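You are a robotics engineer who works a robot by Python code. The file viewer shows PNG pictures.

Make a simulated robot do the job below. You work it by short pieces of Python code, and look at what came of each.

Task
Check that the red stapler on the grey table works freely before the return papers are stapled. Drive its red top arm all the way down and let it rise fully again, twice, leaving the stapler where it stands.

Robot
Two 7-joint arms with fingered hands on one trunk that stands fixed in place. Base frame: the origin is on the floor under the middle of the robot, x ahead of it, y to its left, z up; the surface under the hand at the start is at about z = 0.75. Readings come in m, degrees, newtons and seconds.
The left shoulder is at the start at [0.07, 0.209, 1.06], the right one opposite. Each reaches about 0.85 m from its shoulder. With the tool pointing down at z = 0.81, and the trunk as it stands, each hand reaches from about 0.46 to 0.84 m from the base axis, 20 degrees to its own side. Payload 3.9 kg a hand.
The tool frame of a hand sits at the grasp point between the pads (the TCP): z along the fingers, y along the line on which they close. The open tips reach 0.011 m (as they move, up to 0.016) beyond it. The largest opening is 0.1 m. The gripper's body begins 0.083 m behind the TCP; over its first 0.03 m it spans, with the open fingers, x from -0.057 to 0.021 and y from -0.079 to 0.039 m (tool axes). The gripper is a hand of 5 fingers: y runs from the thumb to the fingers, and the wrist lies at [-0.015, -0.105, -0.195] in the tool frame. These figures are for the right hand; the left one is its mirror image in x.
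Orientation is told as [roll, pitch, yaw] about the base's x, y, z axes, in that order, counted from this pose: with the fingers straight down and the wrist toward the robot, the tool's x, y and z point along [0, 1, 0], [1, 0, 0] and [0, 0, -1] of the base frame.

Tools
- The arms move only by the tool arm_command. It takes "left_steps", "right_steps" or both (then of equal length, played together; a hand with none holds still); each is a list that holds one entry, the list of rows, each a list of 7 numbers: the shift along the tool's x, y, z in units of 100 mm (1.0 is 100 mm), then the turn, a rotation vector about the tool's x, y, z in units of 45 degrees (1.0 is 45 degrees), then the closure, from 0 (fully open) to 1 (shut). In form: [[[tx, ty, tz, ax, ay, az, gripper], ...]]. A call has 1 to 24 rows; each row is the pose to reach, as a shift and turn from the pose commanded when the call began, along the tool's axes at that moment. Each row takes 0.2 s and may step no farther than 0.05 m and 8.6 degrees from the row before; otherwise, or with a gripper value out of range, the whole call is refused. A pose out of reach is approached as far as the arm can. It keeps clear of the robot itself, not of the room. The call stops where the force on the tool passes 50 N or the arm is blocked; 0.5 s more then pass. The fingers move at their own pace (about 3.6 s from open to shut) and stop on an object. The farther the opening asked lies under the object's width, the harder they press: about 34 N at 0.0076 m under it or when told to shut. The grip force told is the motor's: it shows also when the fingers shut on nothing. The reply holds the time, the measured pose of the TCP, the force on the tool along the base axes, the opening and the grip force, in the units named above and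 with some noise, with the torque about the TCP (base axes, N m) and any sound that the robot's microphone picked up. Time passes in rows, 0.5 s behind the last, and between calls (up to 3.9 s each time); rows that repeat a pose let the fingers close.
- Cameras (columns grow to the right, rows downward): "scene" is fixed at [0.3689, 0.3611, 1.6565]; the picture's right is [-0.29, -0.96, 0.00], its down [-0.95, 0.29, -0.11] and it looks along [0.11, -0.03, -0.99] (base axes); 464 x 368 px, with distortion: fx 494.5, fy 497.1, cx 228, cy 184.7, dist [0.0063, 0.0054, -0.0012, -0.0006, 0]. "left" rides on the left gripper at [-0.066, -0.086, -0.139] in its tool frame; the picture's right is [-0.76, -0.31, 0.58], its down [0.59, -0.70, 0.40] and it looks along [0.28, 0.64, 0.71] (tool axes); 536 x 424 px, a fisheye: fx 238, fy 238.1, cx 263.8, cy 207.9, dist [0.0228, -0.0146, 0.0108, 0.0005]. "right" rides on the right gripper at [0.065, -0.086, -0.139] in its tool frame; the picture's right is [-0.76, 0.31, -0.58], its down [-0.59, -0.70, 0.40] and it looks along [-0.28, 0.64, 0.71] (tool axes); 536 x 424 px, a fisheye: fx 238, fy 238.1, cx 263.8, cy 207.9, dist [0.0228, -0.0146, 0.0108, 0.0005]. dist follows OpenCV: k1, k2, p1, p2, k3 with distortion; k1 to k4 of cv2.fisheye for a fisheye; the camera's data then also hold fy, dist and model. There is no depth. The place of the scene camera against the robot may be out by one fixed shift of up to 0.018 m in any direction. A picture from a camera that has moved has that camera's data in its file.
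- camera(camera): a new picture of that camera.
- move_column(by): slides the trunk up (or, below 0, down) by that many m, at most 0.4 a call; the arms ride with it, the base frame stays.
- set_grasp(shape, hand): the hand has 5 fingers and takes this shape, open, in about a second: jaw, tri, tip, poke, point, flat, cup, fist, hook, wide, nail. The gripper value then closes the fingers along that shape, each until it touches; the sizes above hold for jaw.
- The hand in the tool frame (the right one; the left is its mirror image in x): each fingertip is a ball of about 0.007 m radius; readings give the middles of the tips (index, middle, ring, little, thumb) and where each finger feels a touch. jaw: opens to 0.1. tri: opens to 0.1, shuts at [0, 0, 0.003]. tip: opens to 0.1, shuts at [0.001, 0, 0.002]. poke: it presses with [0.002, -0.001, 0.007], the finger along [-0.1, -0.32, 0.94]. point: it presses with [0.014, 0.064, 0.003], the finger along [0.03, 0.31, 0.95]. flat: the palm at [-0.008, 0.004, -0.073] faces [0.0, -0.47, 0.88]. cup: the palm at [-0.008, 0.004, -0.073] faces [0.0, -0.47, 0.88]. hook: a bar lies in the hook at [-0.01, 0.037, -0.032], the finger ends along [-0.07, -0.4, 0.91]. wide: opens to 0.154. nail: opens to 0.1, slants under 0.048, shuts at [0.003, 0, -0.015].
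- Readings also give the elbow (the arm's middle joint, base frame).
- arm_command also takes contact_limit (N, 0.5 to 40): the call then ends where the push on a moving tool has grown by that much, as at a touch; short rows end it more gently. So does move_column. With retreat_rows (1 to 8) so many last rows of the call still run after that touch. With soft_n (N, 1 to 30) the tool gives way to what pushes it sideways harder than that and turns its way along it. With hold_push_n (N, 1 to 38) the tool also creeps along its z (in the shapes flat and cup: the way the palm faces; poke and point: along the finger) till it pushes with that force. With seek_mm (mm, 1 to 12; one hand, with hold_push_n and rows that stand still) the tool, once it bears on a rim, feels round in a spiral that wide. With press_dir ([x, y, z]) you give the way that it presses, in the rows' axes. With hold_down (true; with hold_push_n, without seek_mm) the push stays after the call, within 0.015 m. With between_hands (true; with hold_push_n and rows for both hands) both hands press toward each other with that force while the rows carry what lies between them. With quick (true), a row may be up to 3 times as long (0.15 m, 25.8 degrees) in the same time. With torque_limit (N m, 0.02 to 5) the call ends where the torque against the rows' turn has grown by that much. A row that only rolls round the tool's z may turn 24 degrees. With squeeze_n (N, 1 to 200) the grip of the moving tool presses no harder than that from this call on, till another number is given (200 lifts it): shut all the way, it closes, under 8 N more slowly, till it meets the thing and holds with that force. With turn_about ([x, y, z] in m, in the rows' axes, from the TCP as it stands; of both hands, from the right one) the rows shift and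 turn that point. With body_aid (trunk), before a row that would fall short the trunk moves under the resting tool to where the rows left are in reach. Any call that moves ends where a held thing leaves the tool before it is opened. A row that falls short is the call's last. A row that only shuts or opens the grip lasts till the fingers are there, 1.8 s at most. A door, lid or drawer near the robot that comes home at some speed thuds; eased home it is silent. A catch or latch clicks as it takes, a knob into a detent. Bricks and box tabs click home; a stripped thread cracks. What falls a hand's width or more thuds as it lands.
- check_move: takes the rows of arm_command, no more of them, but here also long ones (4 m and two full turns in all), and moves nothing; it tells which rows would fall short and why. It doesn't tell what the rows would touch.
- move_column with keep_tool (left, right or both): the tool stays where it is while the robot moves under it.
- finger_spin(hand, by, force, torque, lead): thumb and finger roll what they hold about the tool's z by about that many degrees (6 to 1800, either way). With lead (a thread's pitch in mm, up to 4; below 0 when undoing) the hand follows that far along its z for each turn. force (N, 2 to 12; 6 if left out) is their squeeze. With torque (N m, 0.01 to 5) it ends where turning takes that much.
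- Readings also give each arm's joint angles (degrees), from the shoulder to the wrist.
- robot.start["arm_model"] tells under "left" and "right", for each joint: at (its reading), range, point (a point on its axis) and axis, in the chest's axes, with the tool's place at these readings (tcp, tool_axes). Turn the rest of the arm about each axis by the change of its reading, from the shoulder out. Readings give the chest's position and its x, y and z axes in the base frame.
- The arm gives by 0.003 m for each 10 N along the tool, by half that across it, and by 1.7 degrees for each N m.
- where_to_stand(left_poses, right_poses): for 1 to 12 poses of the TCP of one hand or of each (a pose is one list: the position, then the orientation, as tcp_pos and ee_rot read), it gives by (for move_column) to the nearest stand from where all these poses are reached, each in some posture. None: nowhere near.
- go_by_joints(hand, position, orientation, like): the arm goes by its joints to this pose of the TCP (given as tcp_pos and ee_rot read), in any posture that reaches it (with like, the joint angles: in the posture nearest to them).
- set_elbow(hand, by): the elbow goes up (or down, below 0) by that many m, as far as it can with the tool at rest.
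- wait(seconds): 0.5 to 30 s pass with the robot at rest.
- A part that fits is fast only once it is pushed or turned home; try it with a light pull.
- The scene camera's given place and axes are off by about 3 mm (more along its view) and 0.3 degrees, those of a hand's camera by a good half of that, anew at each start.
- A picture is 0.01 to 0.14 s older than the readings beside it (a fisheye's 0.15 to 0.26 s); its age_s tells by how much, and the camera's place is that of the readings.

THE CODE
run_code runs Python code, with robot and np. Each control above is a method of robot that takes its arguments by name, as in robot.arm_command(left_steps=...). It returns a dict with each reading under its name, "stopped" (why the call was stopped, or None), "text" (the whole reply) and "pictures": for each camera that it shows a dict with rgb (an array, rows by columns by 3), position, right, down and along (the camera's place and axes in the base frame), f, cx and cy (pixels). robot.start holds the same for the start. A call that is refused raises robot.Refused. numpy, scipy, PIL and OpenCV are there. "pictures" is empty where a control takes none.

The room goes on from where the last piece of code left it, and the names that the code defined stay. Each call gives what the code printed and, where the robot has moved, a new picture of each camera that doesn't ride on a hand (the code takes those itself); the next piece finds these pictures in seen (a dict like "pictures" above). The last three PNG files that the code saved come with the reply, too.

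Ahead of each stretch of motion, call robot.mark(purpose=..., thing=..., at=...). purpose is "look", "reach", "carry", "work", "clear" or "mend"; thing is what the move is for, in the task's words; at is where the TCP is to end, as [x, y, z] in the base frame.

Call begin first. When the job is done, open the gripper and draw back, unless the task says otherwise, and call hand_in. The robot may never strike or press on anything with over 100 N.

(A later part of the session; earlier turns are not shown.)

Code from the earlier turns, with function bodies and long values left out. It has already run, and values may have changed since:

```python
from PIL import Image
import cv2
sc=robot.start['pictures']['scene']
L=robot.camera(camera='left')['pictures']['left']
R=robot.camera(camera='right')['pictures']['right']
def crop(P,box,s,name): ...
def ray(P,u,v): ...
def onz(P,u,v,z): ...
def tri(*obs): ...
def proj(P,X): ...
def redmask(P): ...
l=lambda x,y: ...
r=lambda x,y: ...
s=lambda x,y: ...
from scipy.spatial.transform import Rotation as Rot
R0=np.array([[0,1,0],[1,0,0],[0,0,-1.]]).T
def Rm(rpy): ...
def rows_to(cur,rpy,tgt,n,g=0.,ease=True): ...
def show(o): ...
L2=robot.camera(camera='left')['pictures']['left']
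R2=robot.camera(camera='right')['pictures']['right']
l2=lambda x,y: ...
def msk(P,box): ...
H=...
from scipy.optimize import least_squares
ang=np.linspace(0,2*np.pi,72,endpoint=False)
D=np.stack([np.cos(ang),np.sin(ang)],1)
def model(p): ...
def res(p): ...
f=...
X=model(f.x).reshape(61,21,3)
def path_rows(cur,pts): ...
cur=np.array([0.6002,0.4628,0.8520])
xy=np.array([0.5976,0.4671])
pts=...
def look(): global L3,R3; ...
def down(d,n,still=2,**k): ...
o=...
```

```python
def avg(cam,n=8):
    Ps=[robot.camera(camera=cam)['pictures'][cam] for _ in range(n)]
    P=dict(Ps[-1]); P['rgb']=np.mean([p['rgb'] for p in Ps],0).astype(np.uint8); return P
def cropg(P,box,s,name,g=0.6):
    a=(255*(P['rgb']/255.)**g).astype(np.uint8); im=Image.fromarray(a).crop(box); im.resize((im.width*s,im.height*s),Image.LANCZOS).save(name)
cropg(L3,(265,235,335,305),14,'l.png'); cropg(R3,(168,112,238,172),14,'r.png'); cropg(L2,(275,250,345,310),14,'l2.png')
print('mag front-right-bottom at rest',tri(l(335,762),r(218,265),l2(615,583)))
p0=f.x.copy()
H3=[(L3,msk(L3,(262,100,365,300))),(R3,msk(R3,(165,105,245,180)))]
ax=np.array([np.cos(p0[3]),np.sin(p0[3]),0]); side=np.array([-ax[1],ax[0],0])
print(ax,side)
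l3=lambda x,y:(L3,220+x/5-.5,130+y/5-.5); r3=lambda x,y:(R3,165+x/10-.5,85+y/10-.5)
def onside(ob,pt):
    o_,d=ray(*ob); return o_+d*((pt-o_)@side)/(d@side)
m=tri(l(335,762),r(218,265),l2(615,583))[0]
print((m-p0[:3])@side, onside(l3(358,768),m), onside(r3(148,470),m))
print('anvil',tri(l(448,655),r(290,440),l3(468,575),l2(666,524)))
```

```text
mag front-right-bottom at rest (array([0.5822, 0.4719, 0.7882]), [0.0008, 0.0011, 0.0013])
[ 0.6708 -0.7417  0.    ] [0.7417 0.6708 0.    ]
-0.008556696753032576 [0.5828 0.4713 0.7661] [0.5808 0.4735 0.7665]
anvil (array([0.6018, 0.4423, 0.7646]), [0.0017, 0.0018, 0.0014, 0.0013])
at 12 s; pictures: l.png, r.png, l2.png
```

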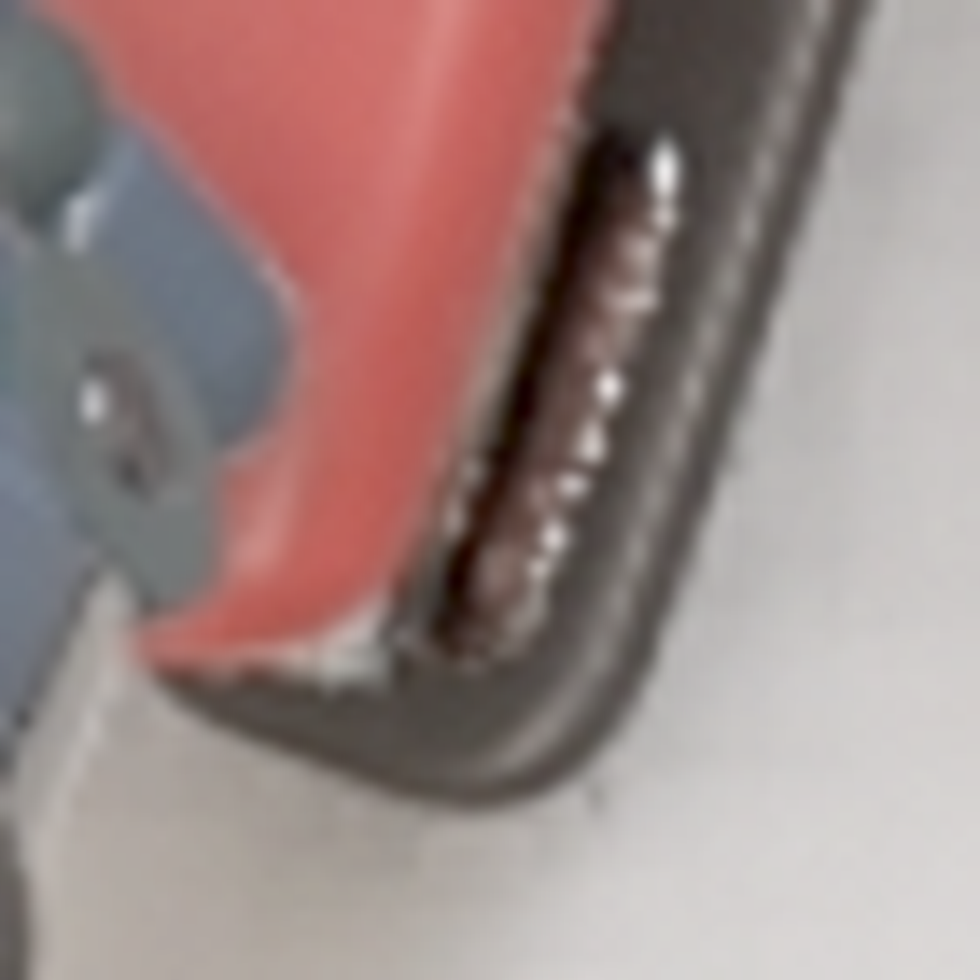

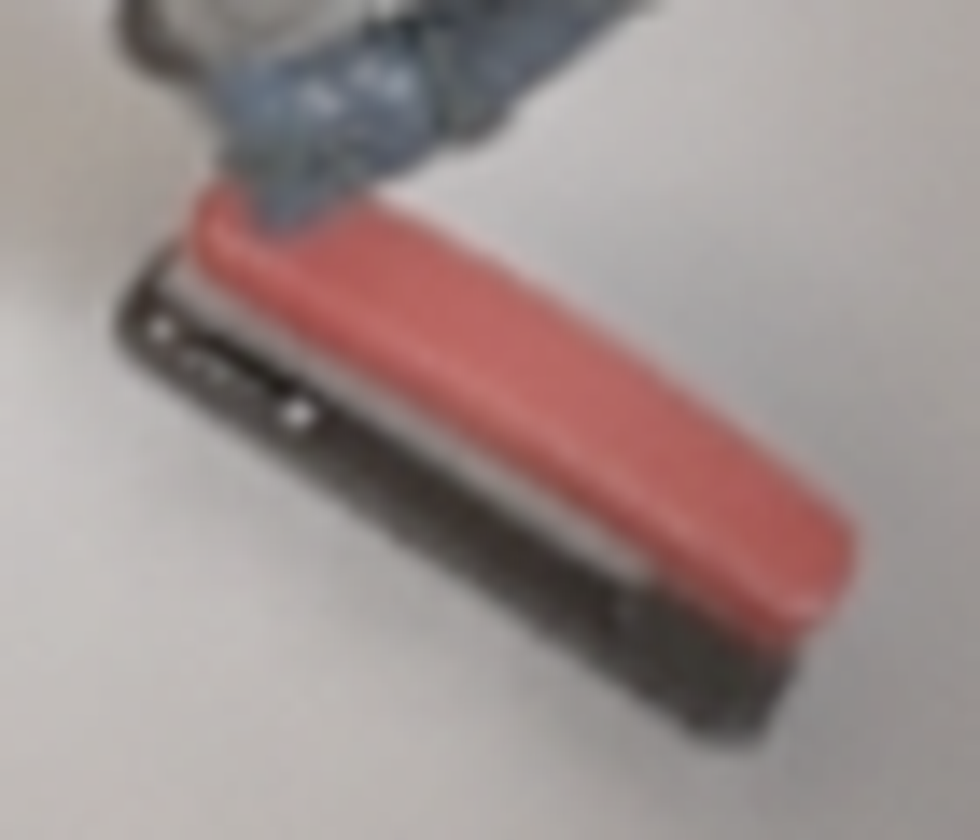

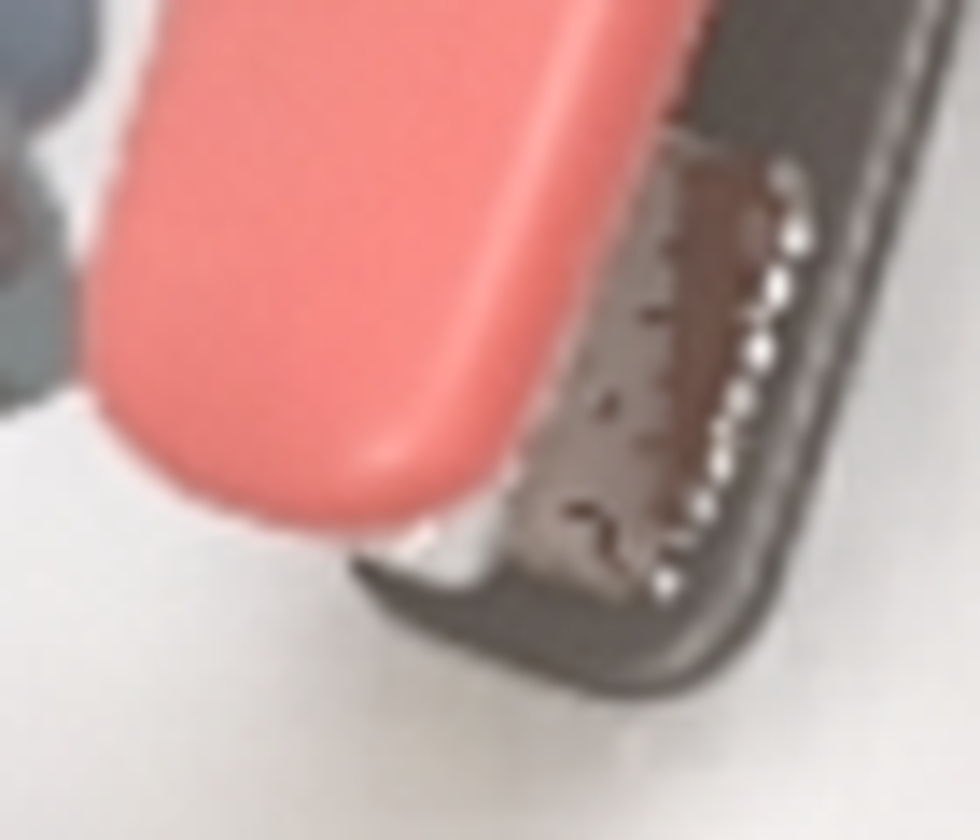

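```python
Ld1,Rd1=L3,R3
ft=np.array([0.1,-0.32,0.94]); ft/=np.linalg.norm(ft)
axr=np.cross(ft,[0,0,1.]); rv=axr/np.linalg.norm(axr)*np.arccos(ft[2]); print(np.degrees(rv))
Rt=R0@Rot.from_rotvec(rv).as_matrix(); print(Rt@ft)
zs=[.006,.014,.022,.030,.037,.042,.045,.047,.048,.048]; ts=[0,0,0,0,0,.1,.35,.65,.9,1]
rows=[[0,0,-z*10,*map(float,np.degrees(rv)*t/45),0.] for z,t in zip(zs,ts)]
c=robot.check_move(left_steps=[rows+[[0,0,-.2,*rows[-1][3:]],[0,0,0.05,*rows[-1][3:]]]]);print(c['text'])
if 'every row' in c['text']:
    robot.mark(purpose='work',thing='red top arm of the stapler (let it rise)',at=[0.598,0.467,0.836])
    o=robot.arm_command(left_steps=[rows]); print(o['text']); look()
```

```text
[-18.7358  -5.8549   0.    ]
[-0.  0. -1.]
every row is in reach
left fingertips at the last pose, as now bent (base frame): [[0.59, 0.464, 0.781], [0.577, 0.479, 0.805], [0.57, 0.495, 0.81], [0.569, 0.507, 0.816], [0.583, 0.465, 0.816]]
t: 14.0
left_tcp_pos: [0.5967, 0.4681, 0.8334]
left_ee_rot: [-6.0, -18.6, 1.2]
left_ft_force: [-0.5, 0.9, 0.5]
left_ft_torque: [-0.01, -0.02, 0.02]
left_opening: 0.0
left_grasp_force: 0.0
left_shape: poke
left_fingertips: [[-0.0034, -0.0006, -0.0011], [0.0089, -0.0116, -0.0323], [0.025, -0.0169, -0.0413], [0.0351, -0.0163, -0.0477], [-0.0065, -0.0037, -0.0391]]
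left_joint angles: [132.6, 19.4, -33.5, 93.0, -83.9, 51.0, 43.8]
left_elbow: [0.2823, 0.3213, 1.2229]
right_tcp_pos: [0.4167, 0.1178, 1.0748]
right_ee_rot: [-0.1, -0.1, 36.8]
right_ft_force: [-0.4, -0.2, -0.3]
right_ft_torque: [-0.03, 0.01, -0.03]
right_opening: 0.0997
right_grasp_force: 0.1
right_shape: jaw
right_fingertips: [[0.0055, 0.0551, 0.0006], [-0.0115, 0.0569, 0.0043], [-0.0274, 0.0572, -0.0001], [-0.0427, 0.053, -0.021], [-0.0003, -0.0582, 0.0035]]
right_joint angles: [156.7, 14.9, 62.6, 106.0, 113.2, 54.6, -152.8]
right_elbow: [0.1949, -0.2588, 1.3155]
left joints allow a turn about the tool's z of: [100.0, -160.0]
trunk travel left (down, up): [-0.703, 0.137]
chest position: [-0.0001, 0.0004, 1.0624]
chest axes: [[1.0, 0.0, 0.0002], [0.0, 1.0, -0.0002], [-0.0002, 0.0002, 1.0]]
at 14 s; pictures: scene, l.png, r.png
```

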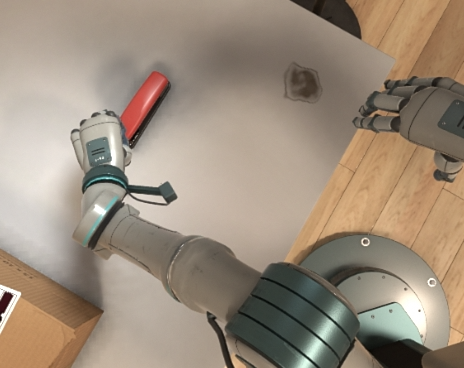

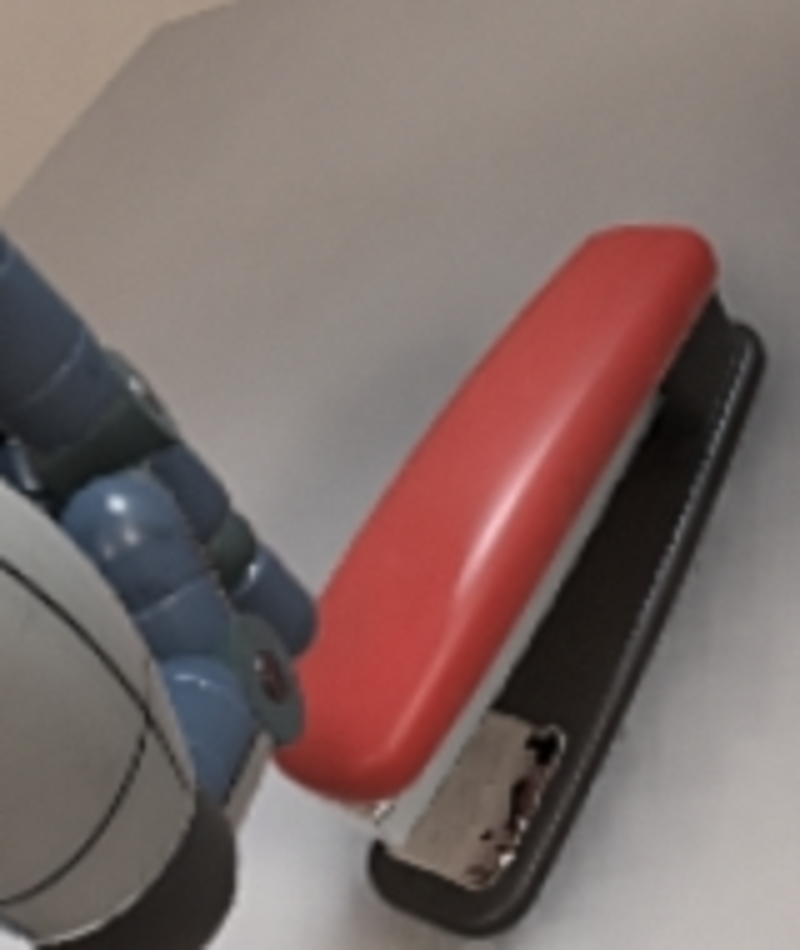

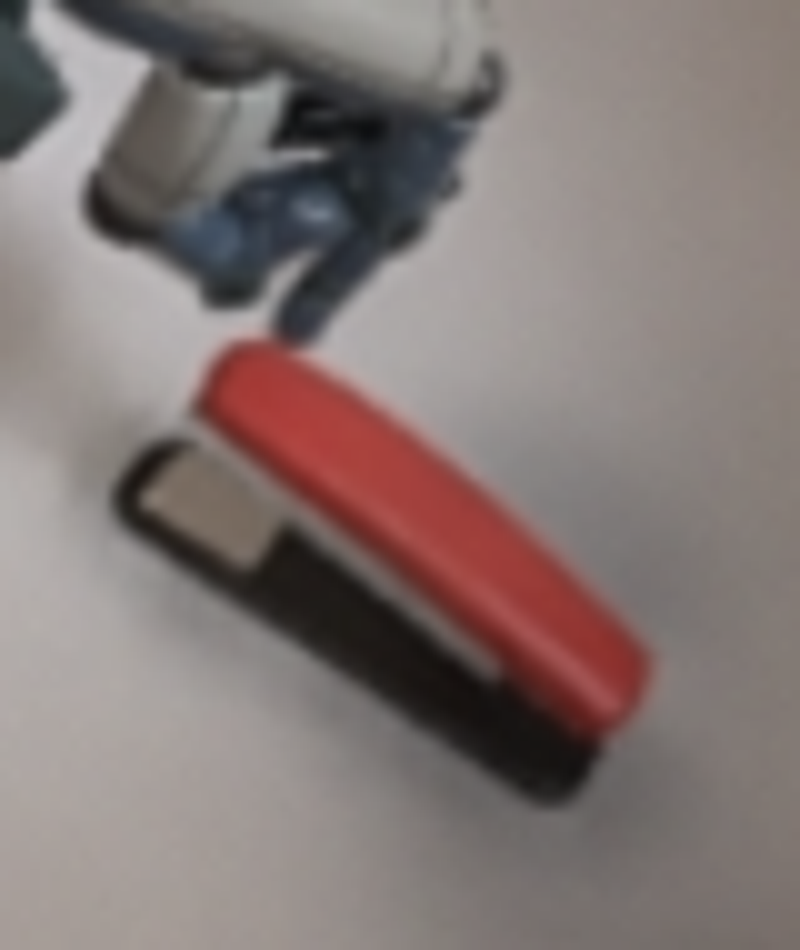

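```python
Lu1,Ru1=L3,R3
def go(ds,**k):
    rows=[[*map(float,Rt.T@np.array(d)*10),0,0,0,0.] for d in ds]
    o=robot.arm_command(left_steps=[rows],**k)
    tip=np.array(o['left_tcp_pos'])+Rm(o['left_ee_rot'])@np.array(o['left_fingertips'][0])
    print({k:o.get(k) for k in ('t','stopped','left_tcp_pos','left_ee_rot','left_ft_force','left_touch')},o['left_fingertips'][0],'tip',tip,[x for x in o['text'].split('\n') if 'heard' in x or 'left_mean' in x]); return o
robot.mark(purpose='work',thing='red top arm of the stapler',at=[0.5997,0.4686,0.792])
zs=[.004,.009,.014,.019,.023,.027,.030,.033,.035,.037,.039,.041,.043,.043,.043]
o=go([[0.003*min(1,(i+1)/2),0.0005*min(1,(i+1)/2),-z] for i,z in enumerate(zs)])
look(); cropg(L3,(265,235,345,315),12,'l2.png')
```

```text
{'t': 17.4, 'stopped': None, 'left_tcp_pos': [0.6005, 0.467, 0.7982], 'left_ee_rot': [-6.2, -19.2, 1.1], 'left_ft_force': [-2.3, 1.0, 13.0], 'left_touch': [[-0.0057, 0.0035, 0.0073], None, None, None, None]} [-0.0027, 0.0009, -0.0001] tip [0.6013 0.4643 0.7989] ['left_mean force: [-3.57, 0.46, 12.9]', 'heard: thud']
at 17 s; pictures: scene, l.png, r.png, l2.png
```

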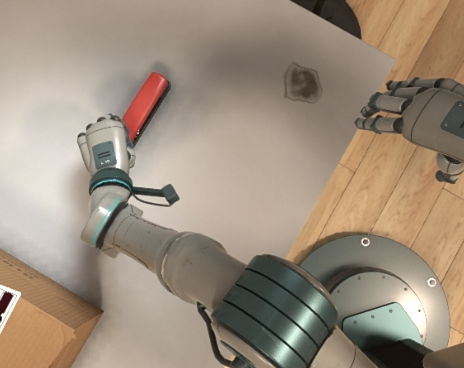

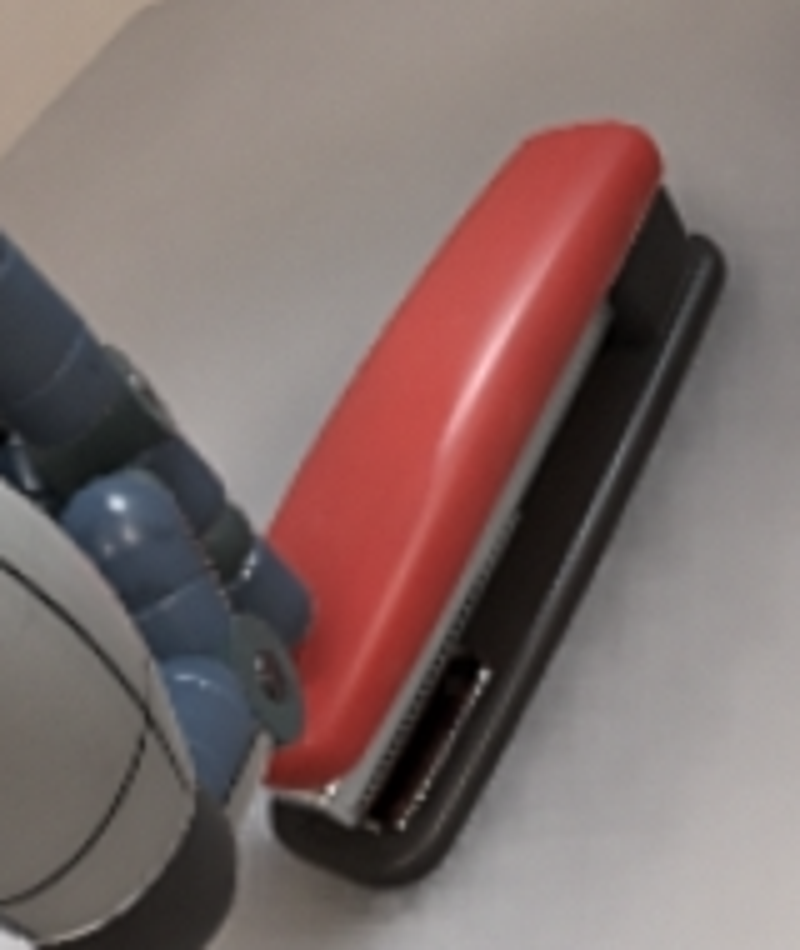

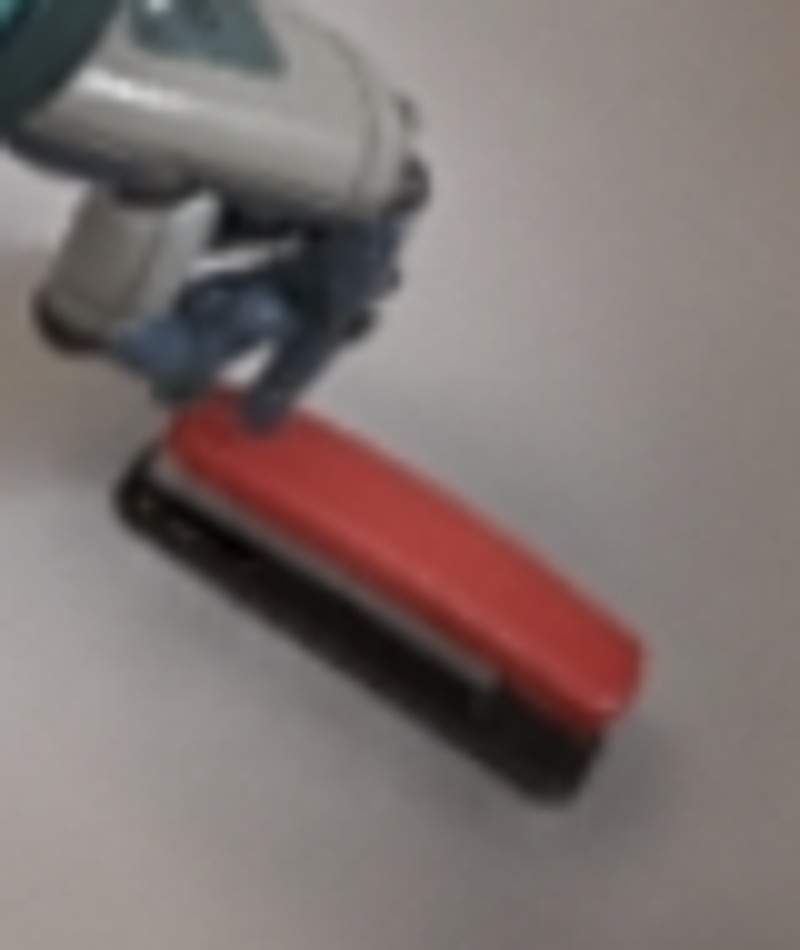

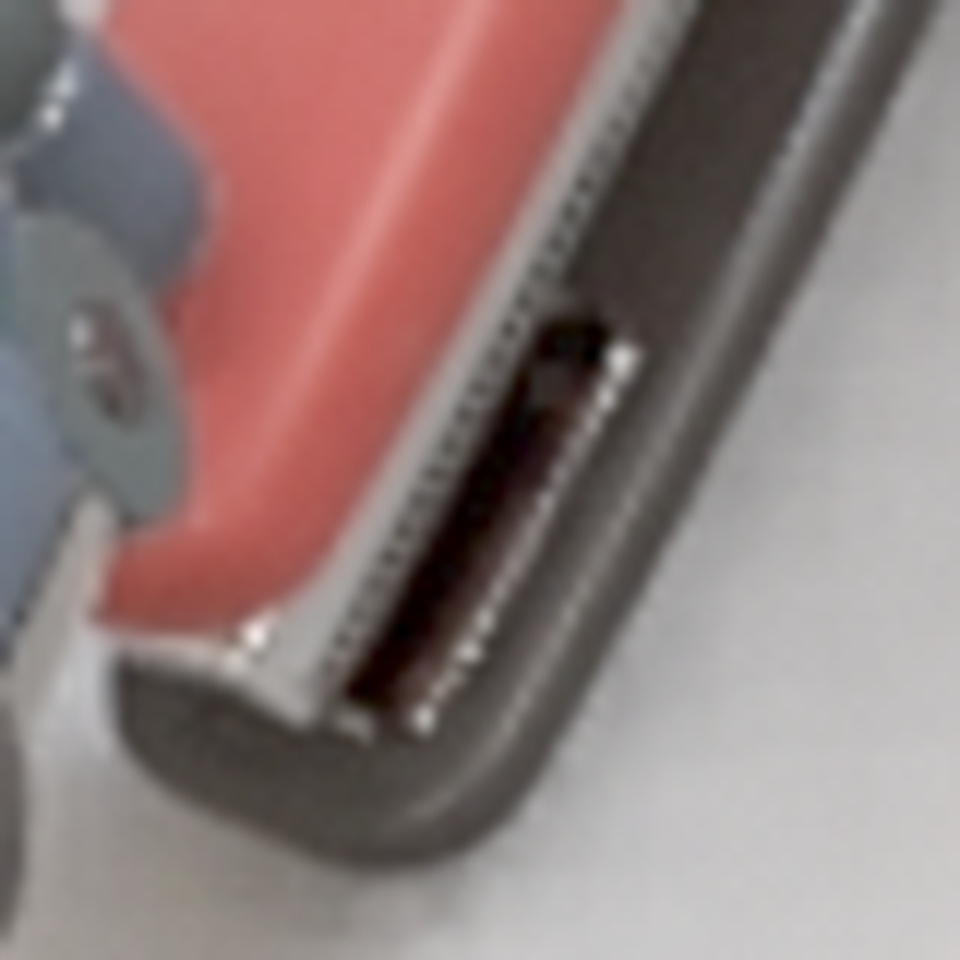

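```python
Ld2,Rd2=L3,R3
o=go([[-0.0015*z/.01,0.0003*z/.01,-z] for z in [.002,.004,.006,.008,.010,.010,.010]])
look(); cropg(L3,(265,235,345,315),12,'l2.png')
```

```text
{'t': 18.9, 'stopped': None, 'left_tcp_pos': [0.6026, 0.4683, 0.7974], 'left_ee_rot': [-6.4, -20.2, 1.2], 'left_ft_force': [2.0, 3.9, 27.9], 'left_touch': [[-0.0066, 0.0027, 0.0069], None, None, None, None]} [-0.003, -0.0003, -0.0009] tip [0.602  0.4654 0.7984] ['left_mean force: [1.55, 3.2, 28.04]']
at 19 s; pictures: scene, l.png, r.png, l2.png
```

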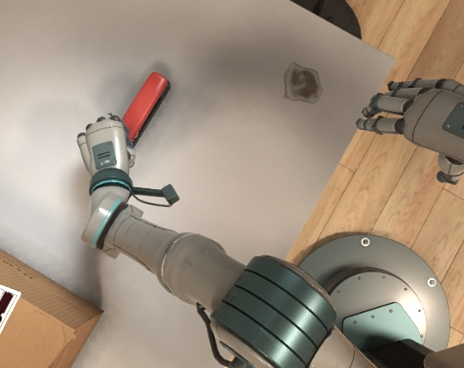

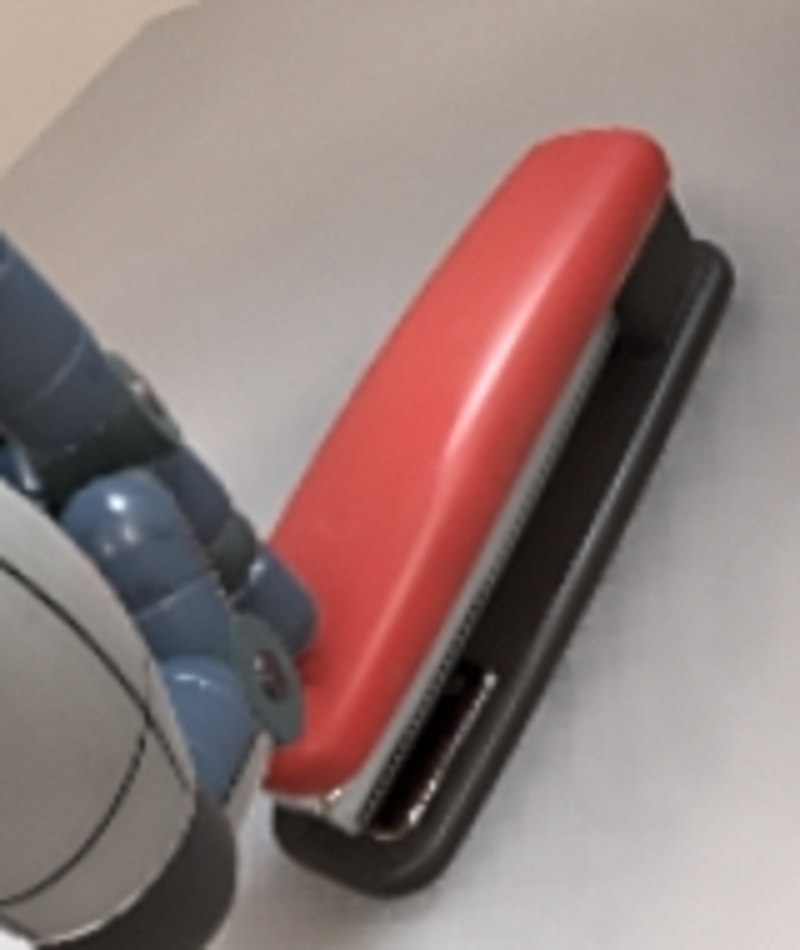

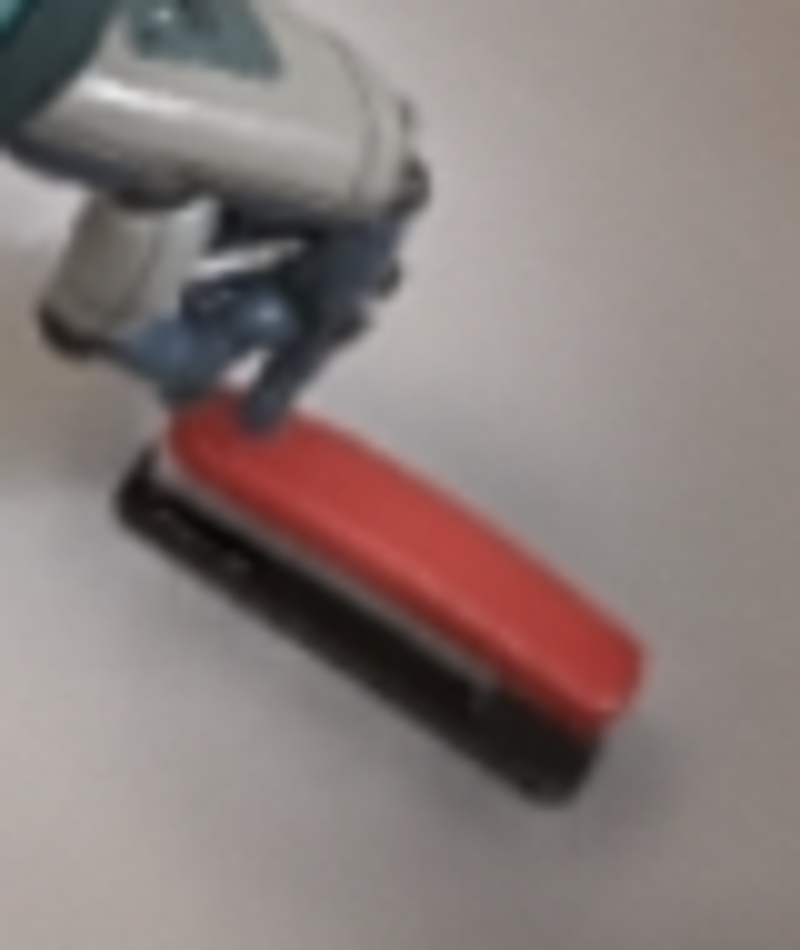

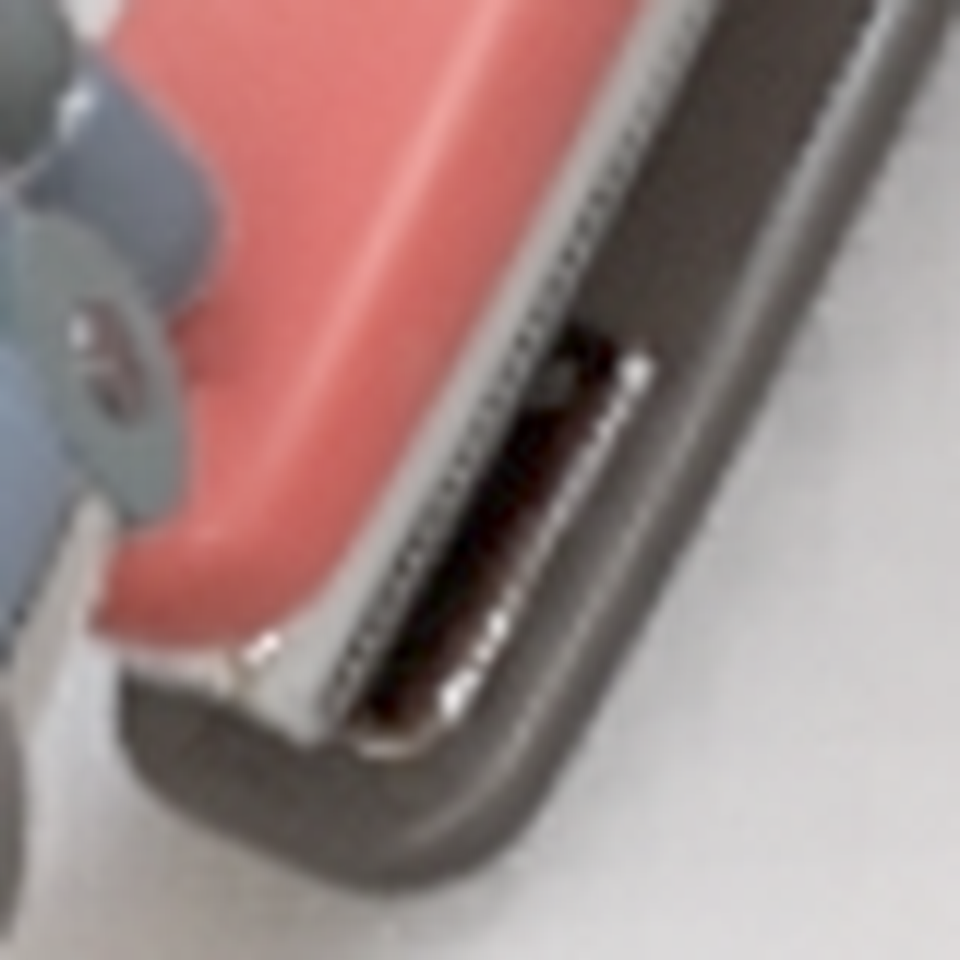

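```python
ds=[[0,0,z] for z in (.006,.014,.022,.030,.038,.048)]+[[-.002,0,.064],[-.010,-.002,.086],[-.024,-.006,.11],[-.04,-.011,.132],[-.054,-.014,.147],[-.06,-.015,.153]]
print(robot.check_move(left_steps=[[[*map(float,Rt.T@np.array(d)*10),0,0,0,0.] for d in ds]])['text'])
robot.mark(purpose='clear',thing='red stapler',at=[0.538,0.454,0.934])
o=go(ds)
o=robot.set_grasp(shape='jaw',hand='left'); show(o); print(o['left_opening'])
look()
S=robot.camera(camera='scene')['pictures']['scene']
a=Image.fromarray(sc['rgb']).crop((90,50,200,170)).resize((550,600),Image.BICUBIC); b=Image.fromarray(S['rgb']).crop((90,50,200,170)).resize((550,600),Image.BICUBIC)
Image.fromarray(np.hstack([a,b])).save('s.png')
```

```text
every row is in reach
left fingertips at the last pose, as now bent (base frame): [[0.539, 0.45, 0.933], [0.519, 0.465, 0.958], [0.511, 0.481, 0.963], [0.51, 0.493, 0.969], [0.525, 0.451, 0.969]]
{'t': 21.7, 'stopped': None, 'left_tcp_pos': [0.5397, 0.4526, 0.9322], 'left_ee_rot': [-5.9, -18.6, 1.1], 'left_ft_force': [0.0, 0.0, -0.2], 'left_touch': None} [-0.0035, 0.0, 0.0007] tip [0.5399 0.449  0.9319] []
{'t': 22.6, 'stopped': None, 'left_tcp_pos': [0.5398, 0.4529, 0.9317], 'left_ee_rot': [-6.0, -18.6, 1.0], 'left_ft_force': [-0.8, 0.1, -0.7], 'left_ft_torque': [0.0, -0.01, -0.01], 'left_fingertips': [[-0.0061, 0.0534, 0.0015], [0.0113, 0.0501, 0.0036], [0.0295, 0.0506, 0.0024], [0.0441, 0.0473, -0.0168], [0.0001, -0.0557, 0.0033]]}
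0.0944
at 23 s; pictures: scene, l.png, r.png, s.png
```

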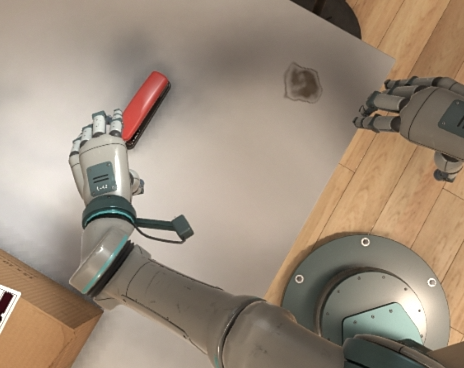

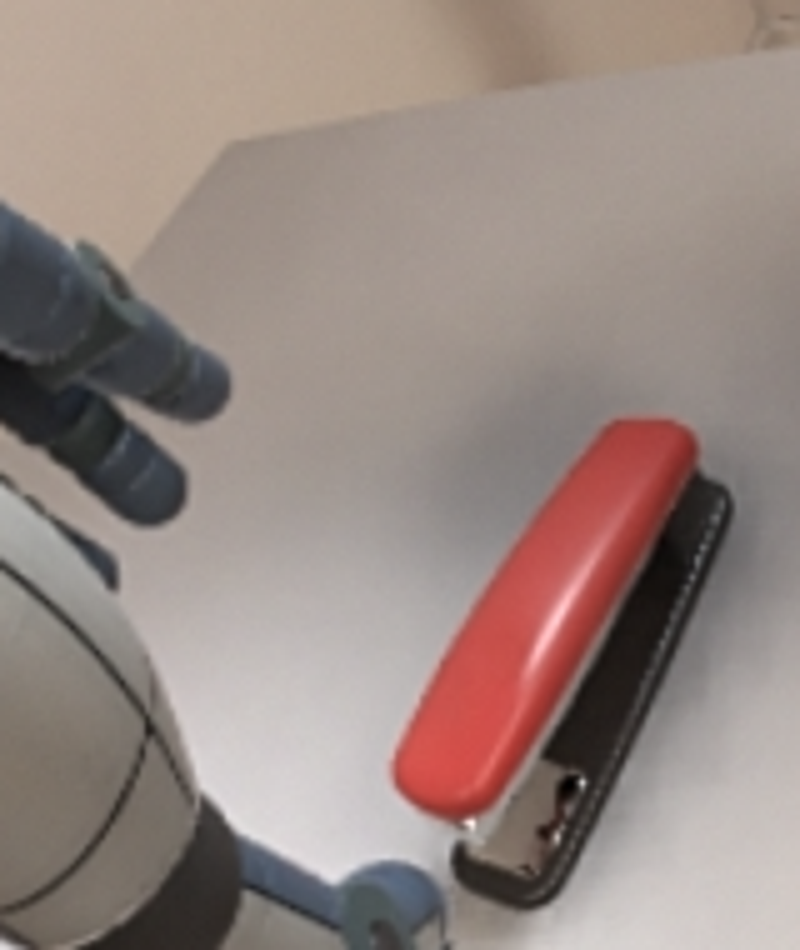

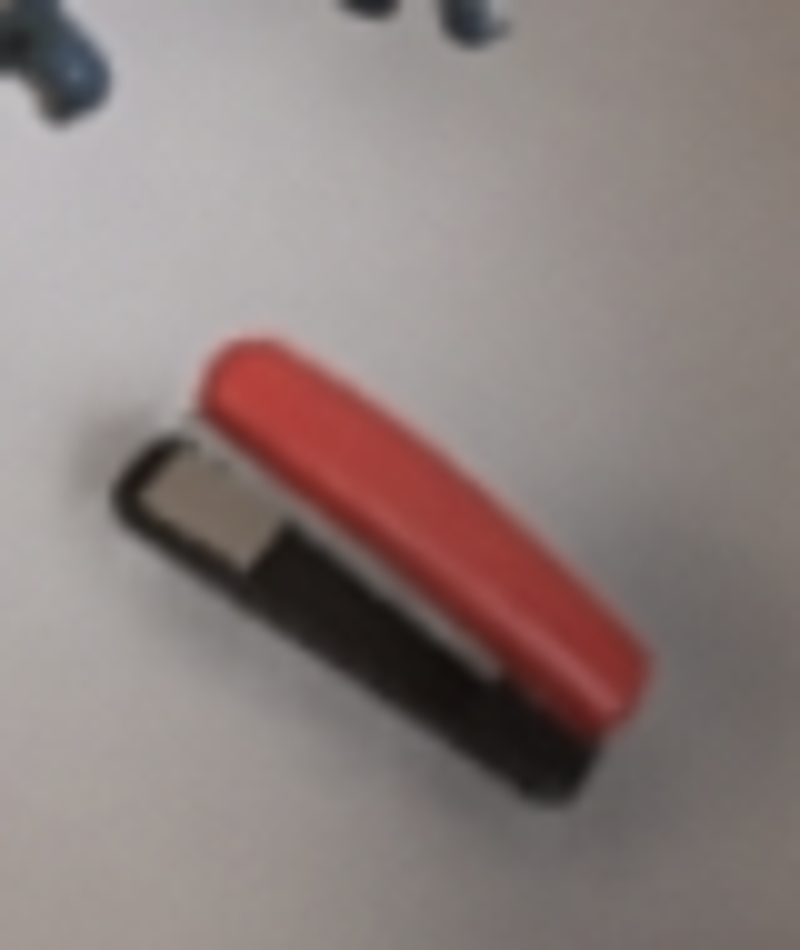

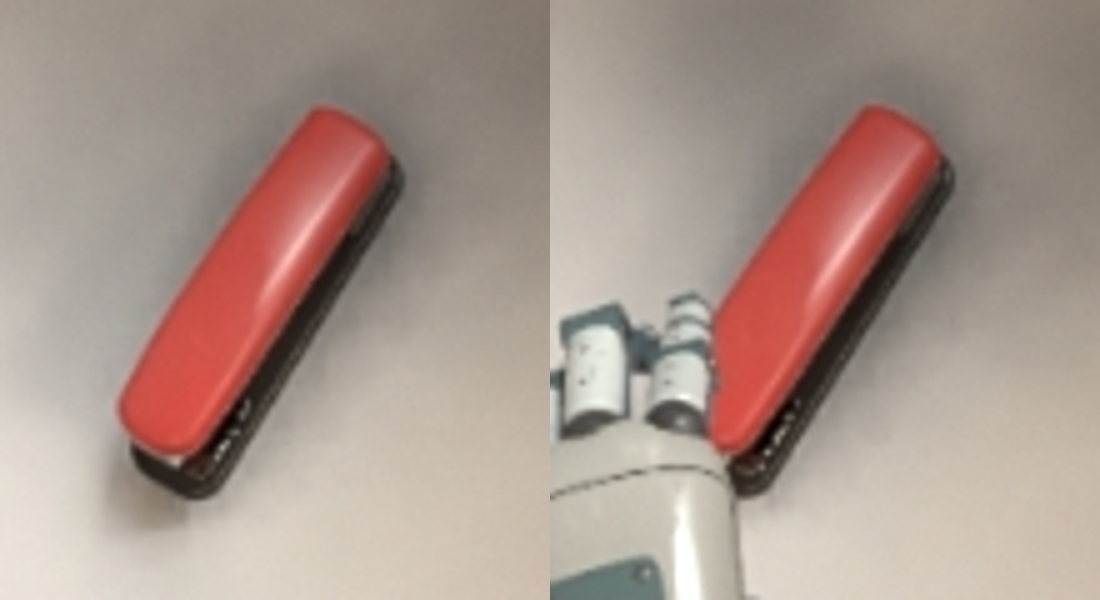

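Request:
hand_in()

```text
Handed in.
```

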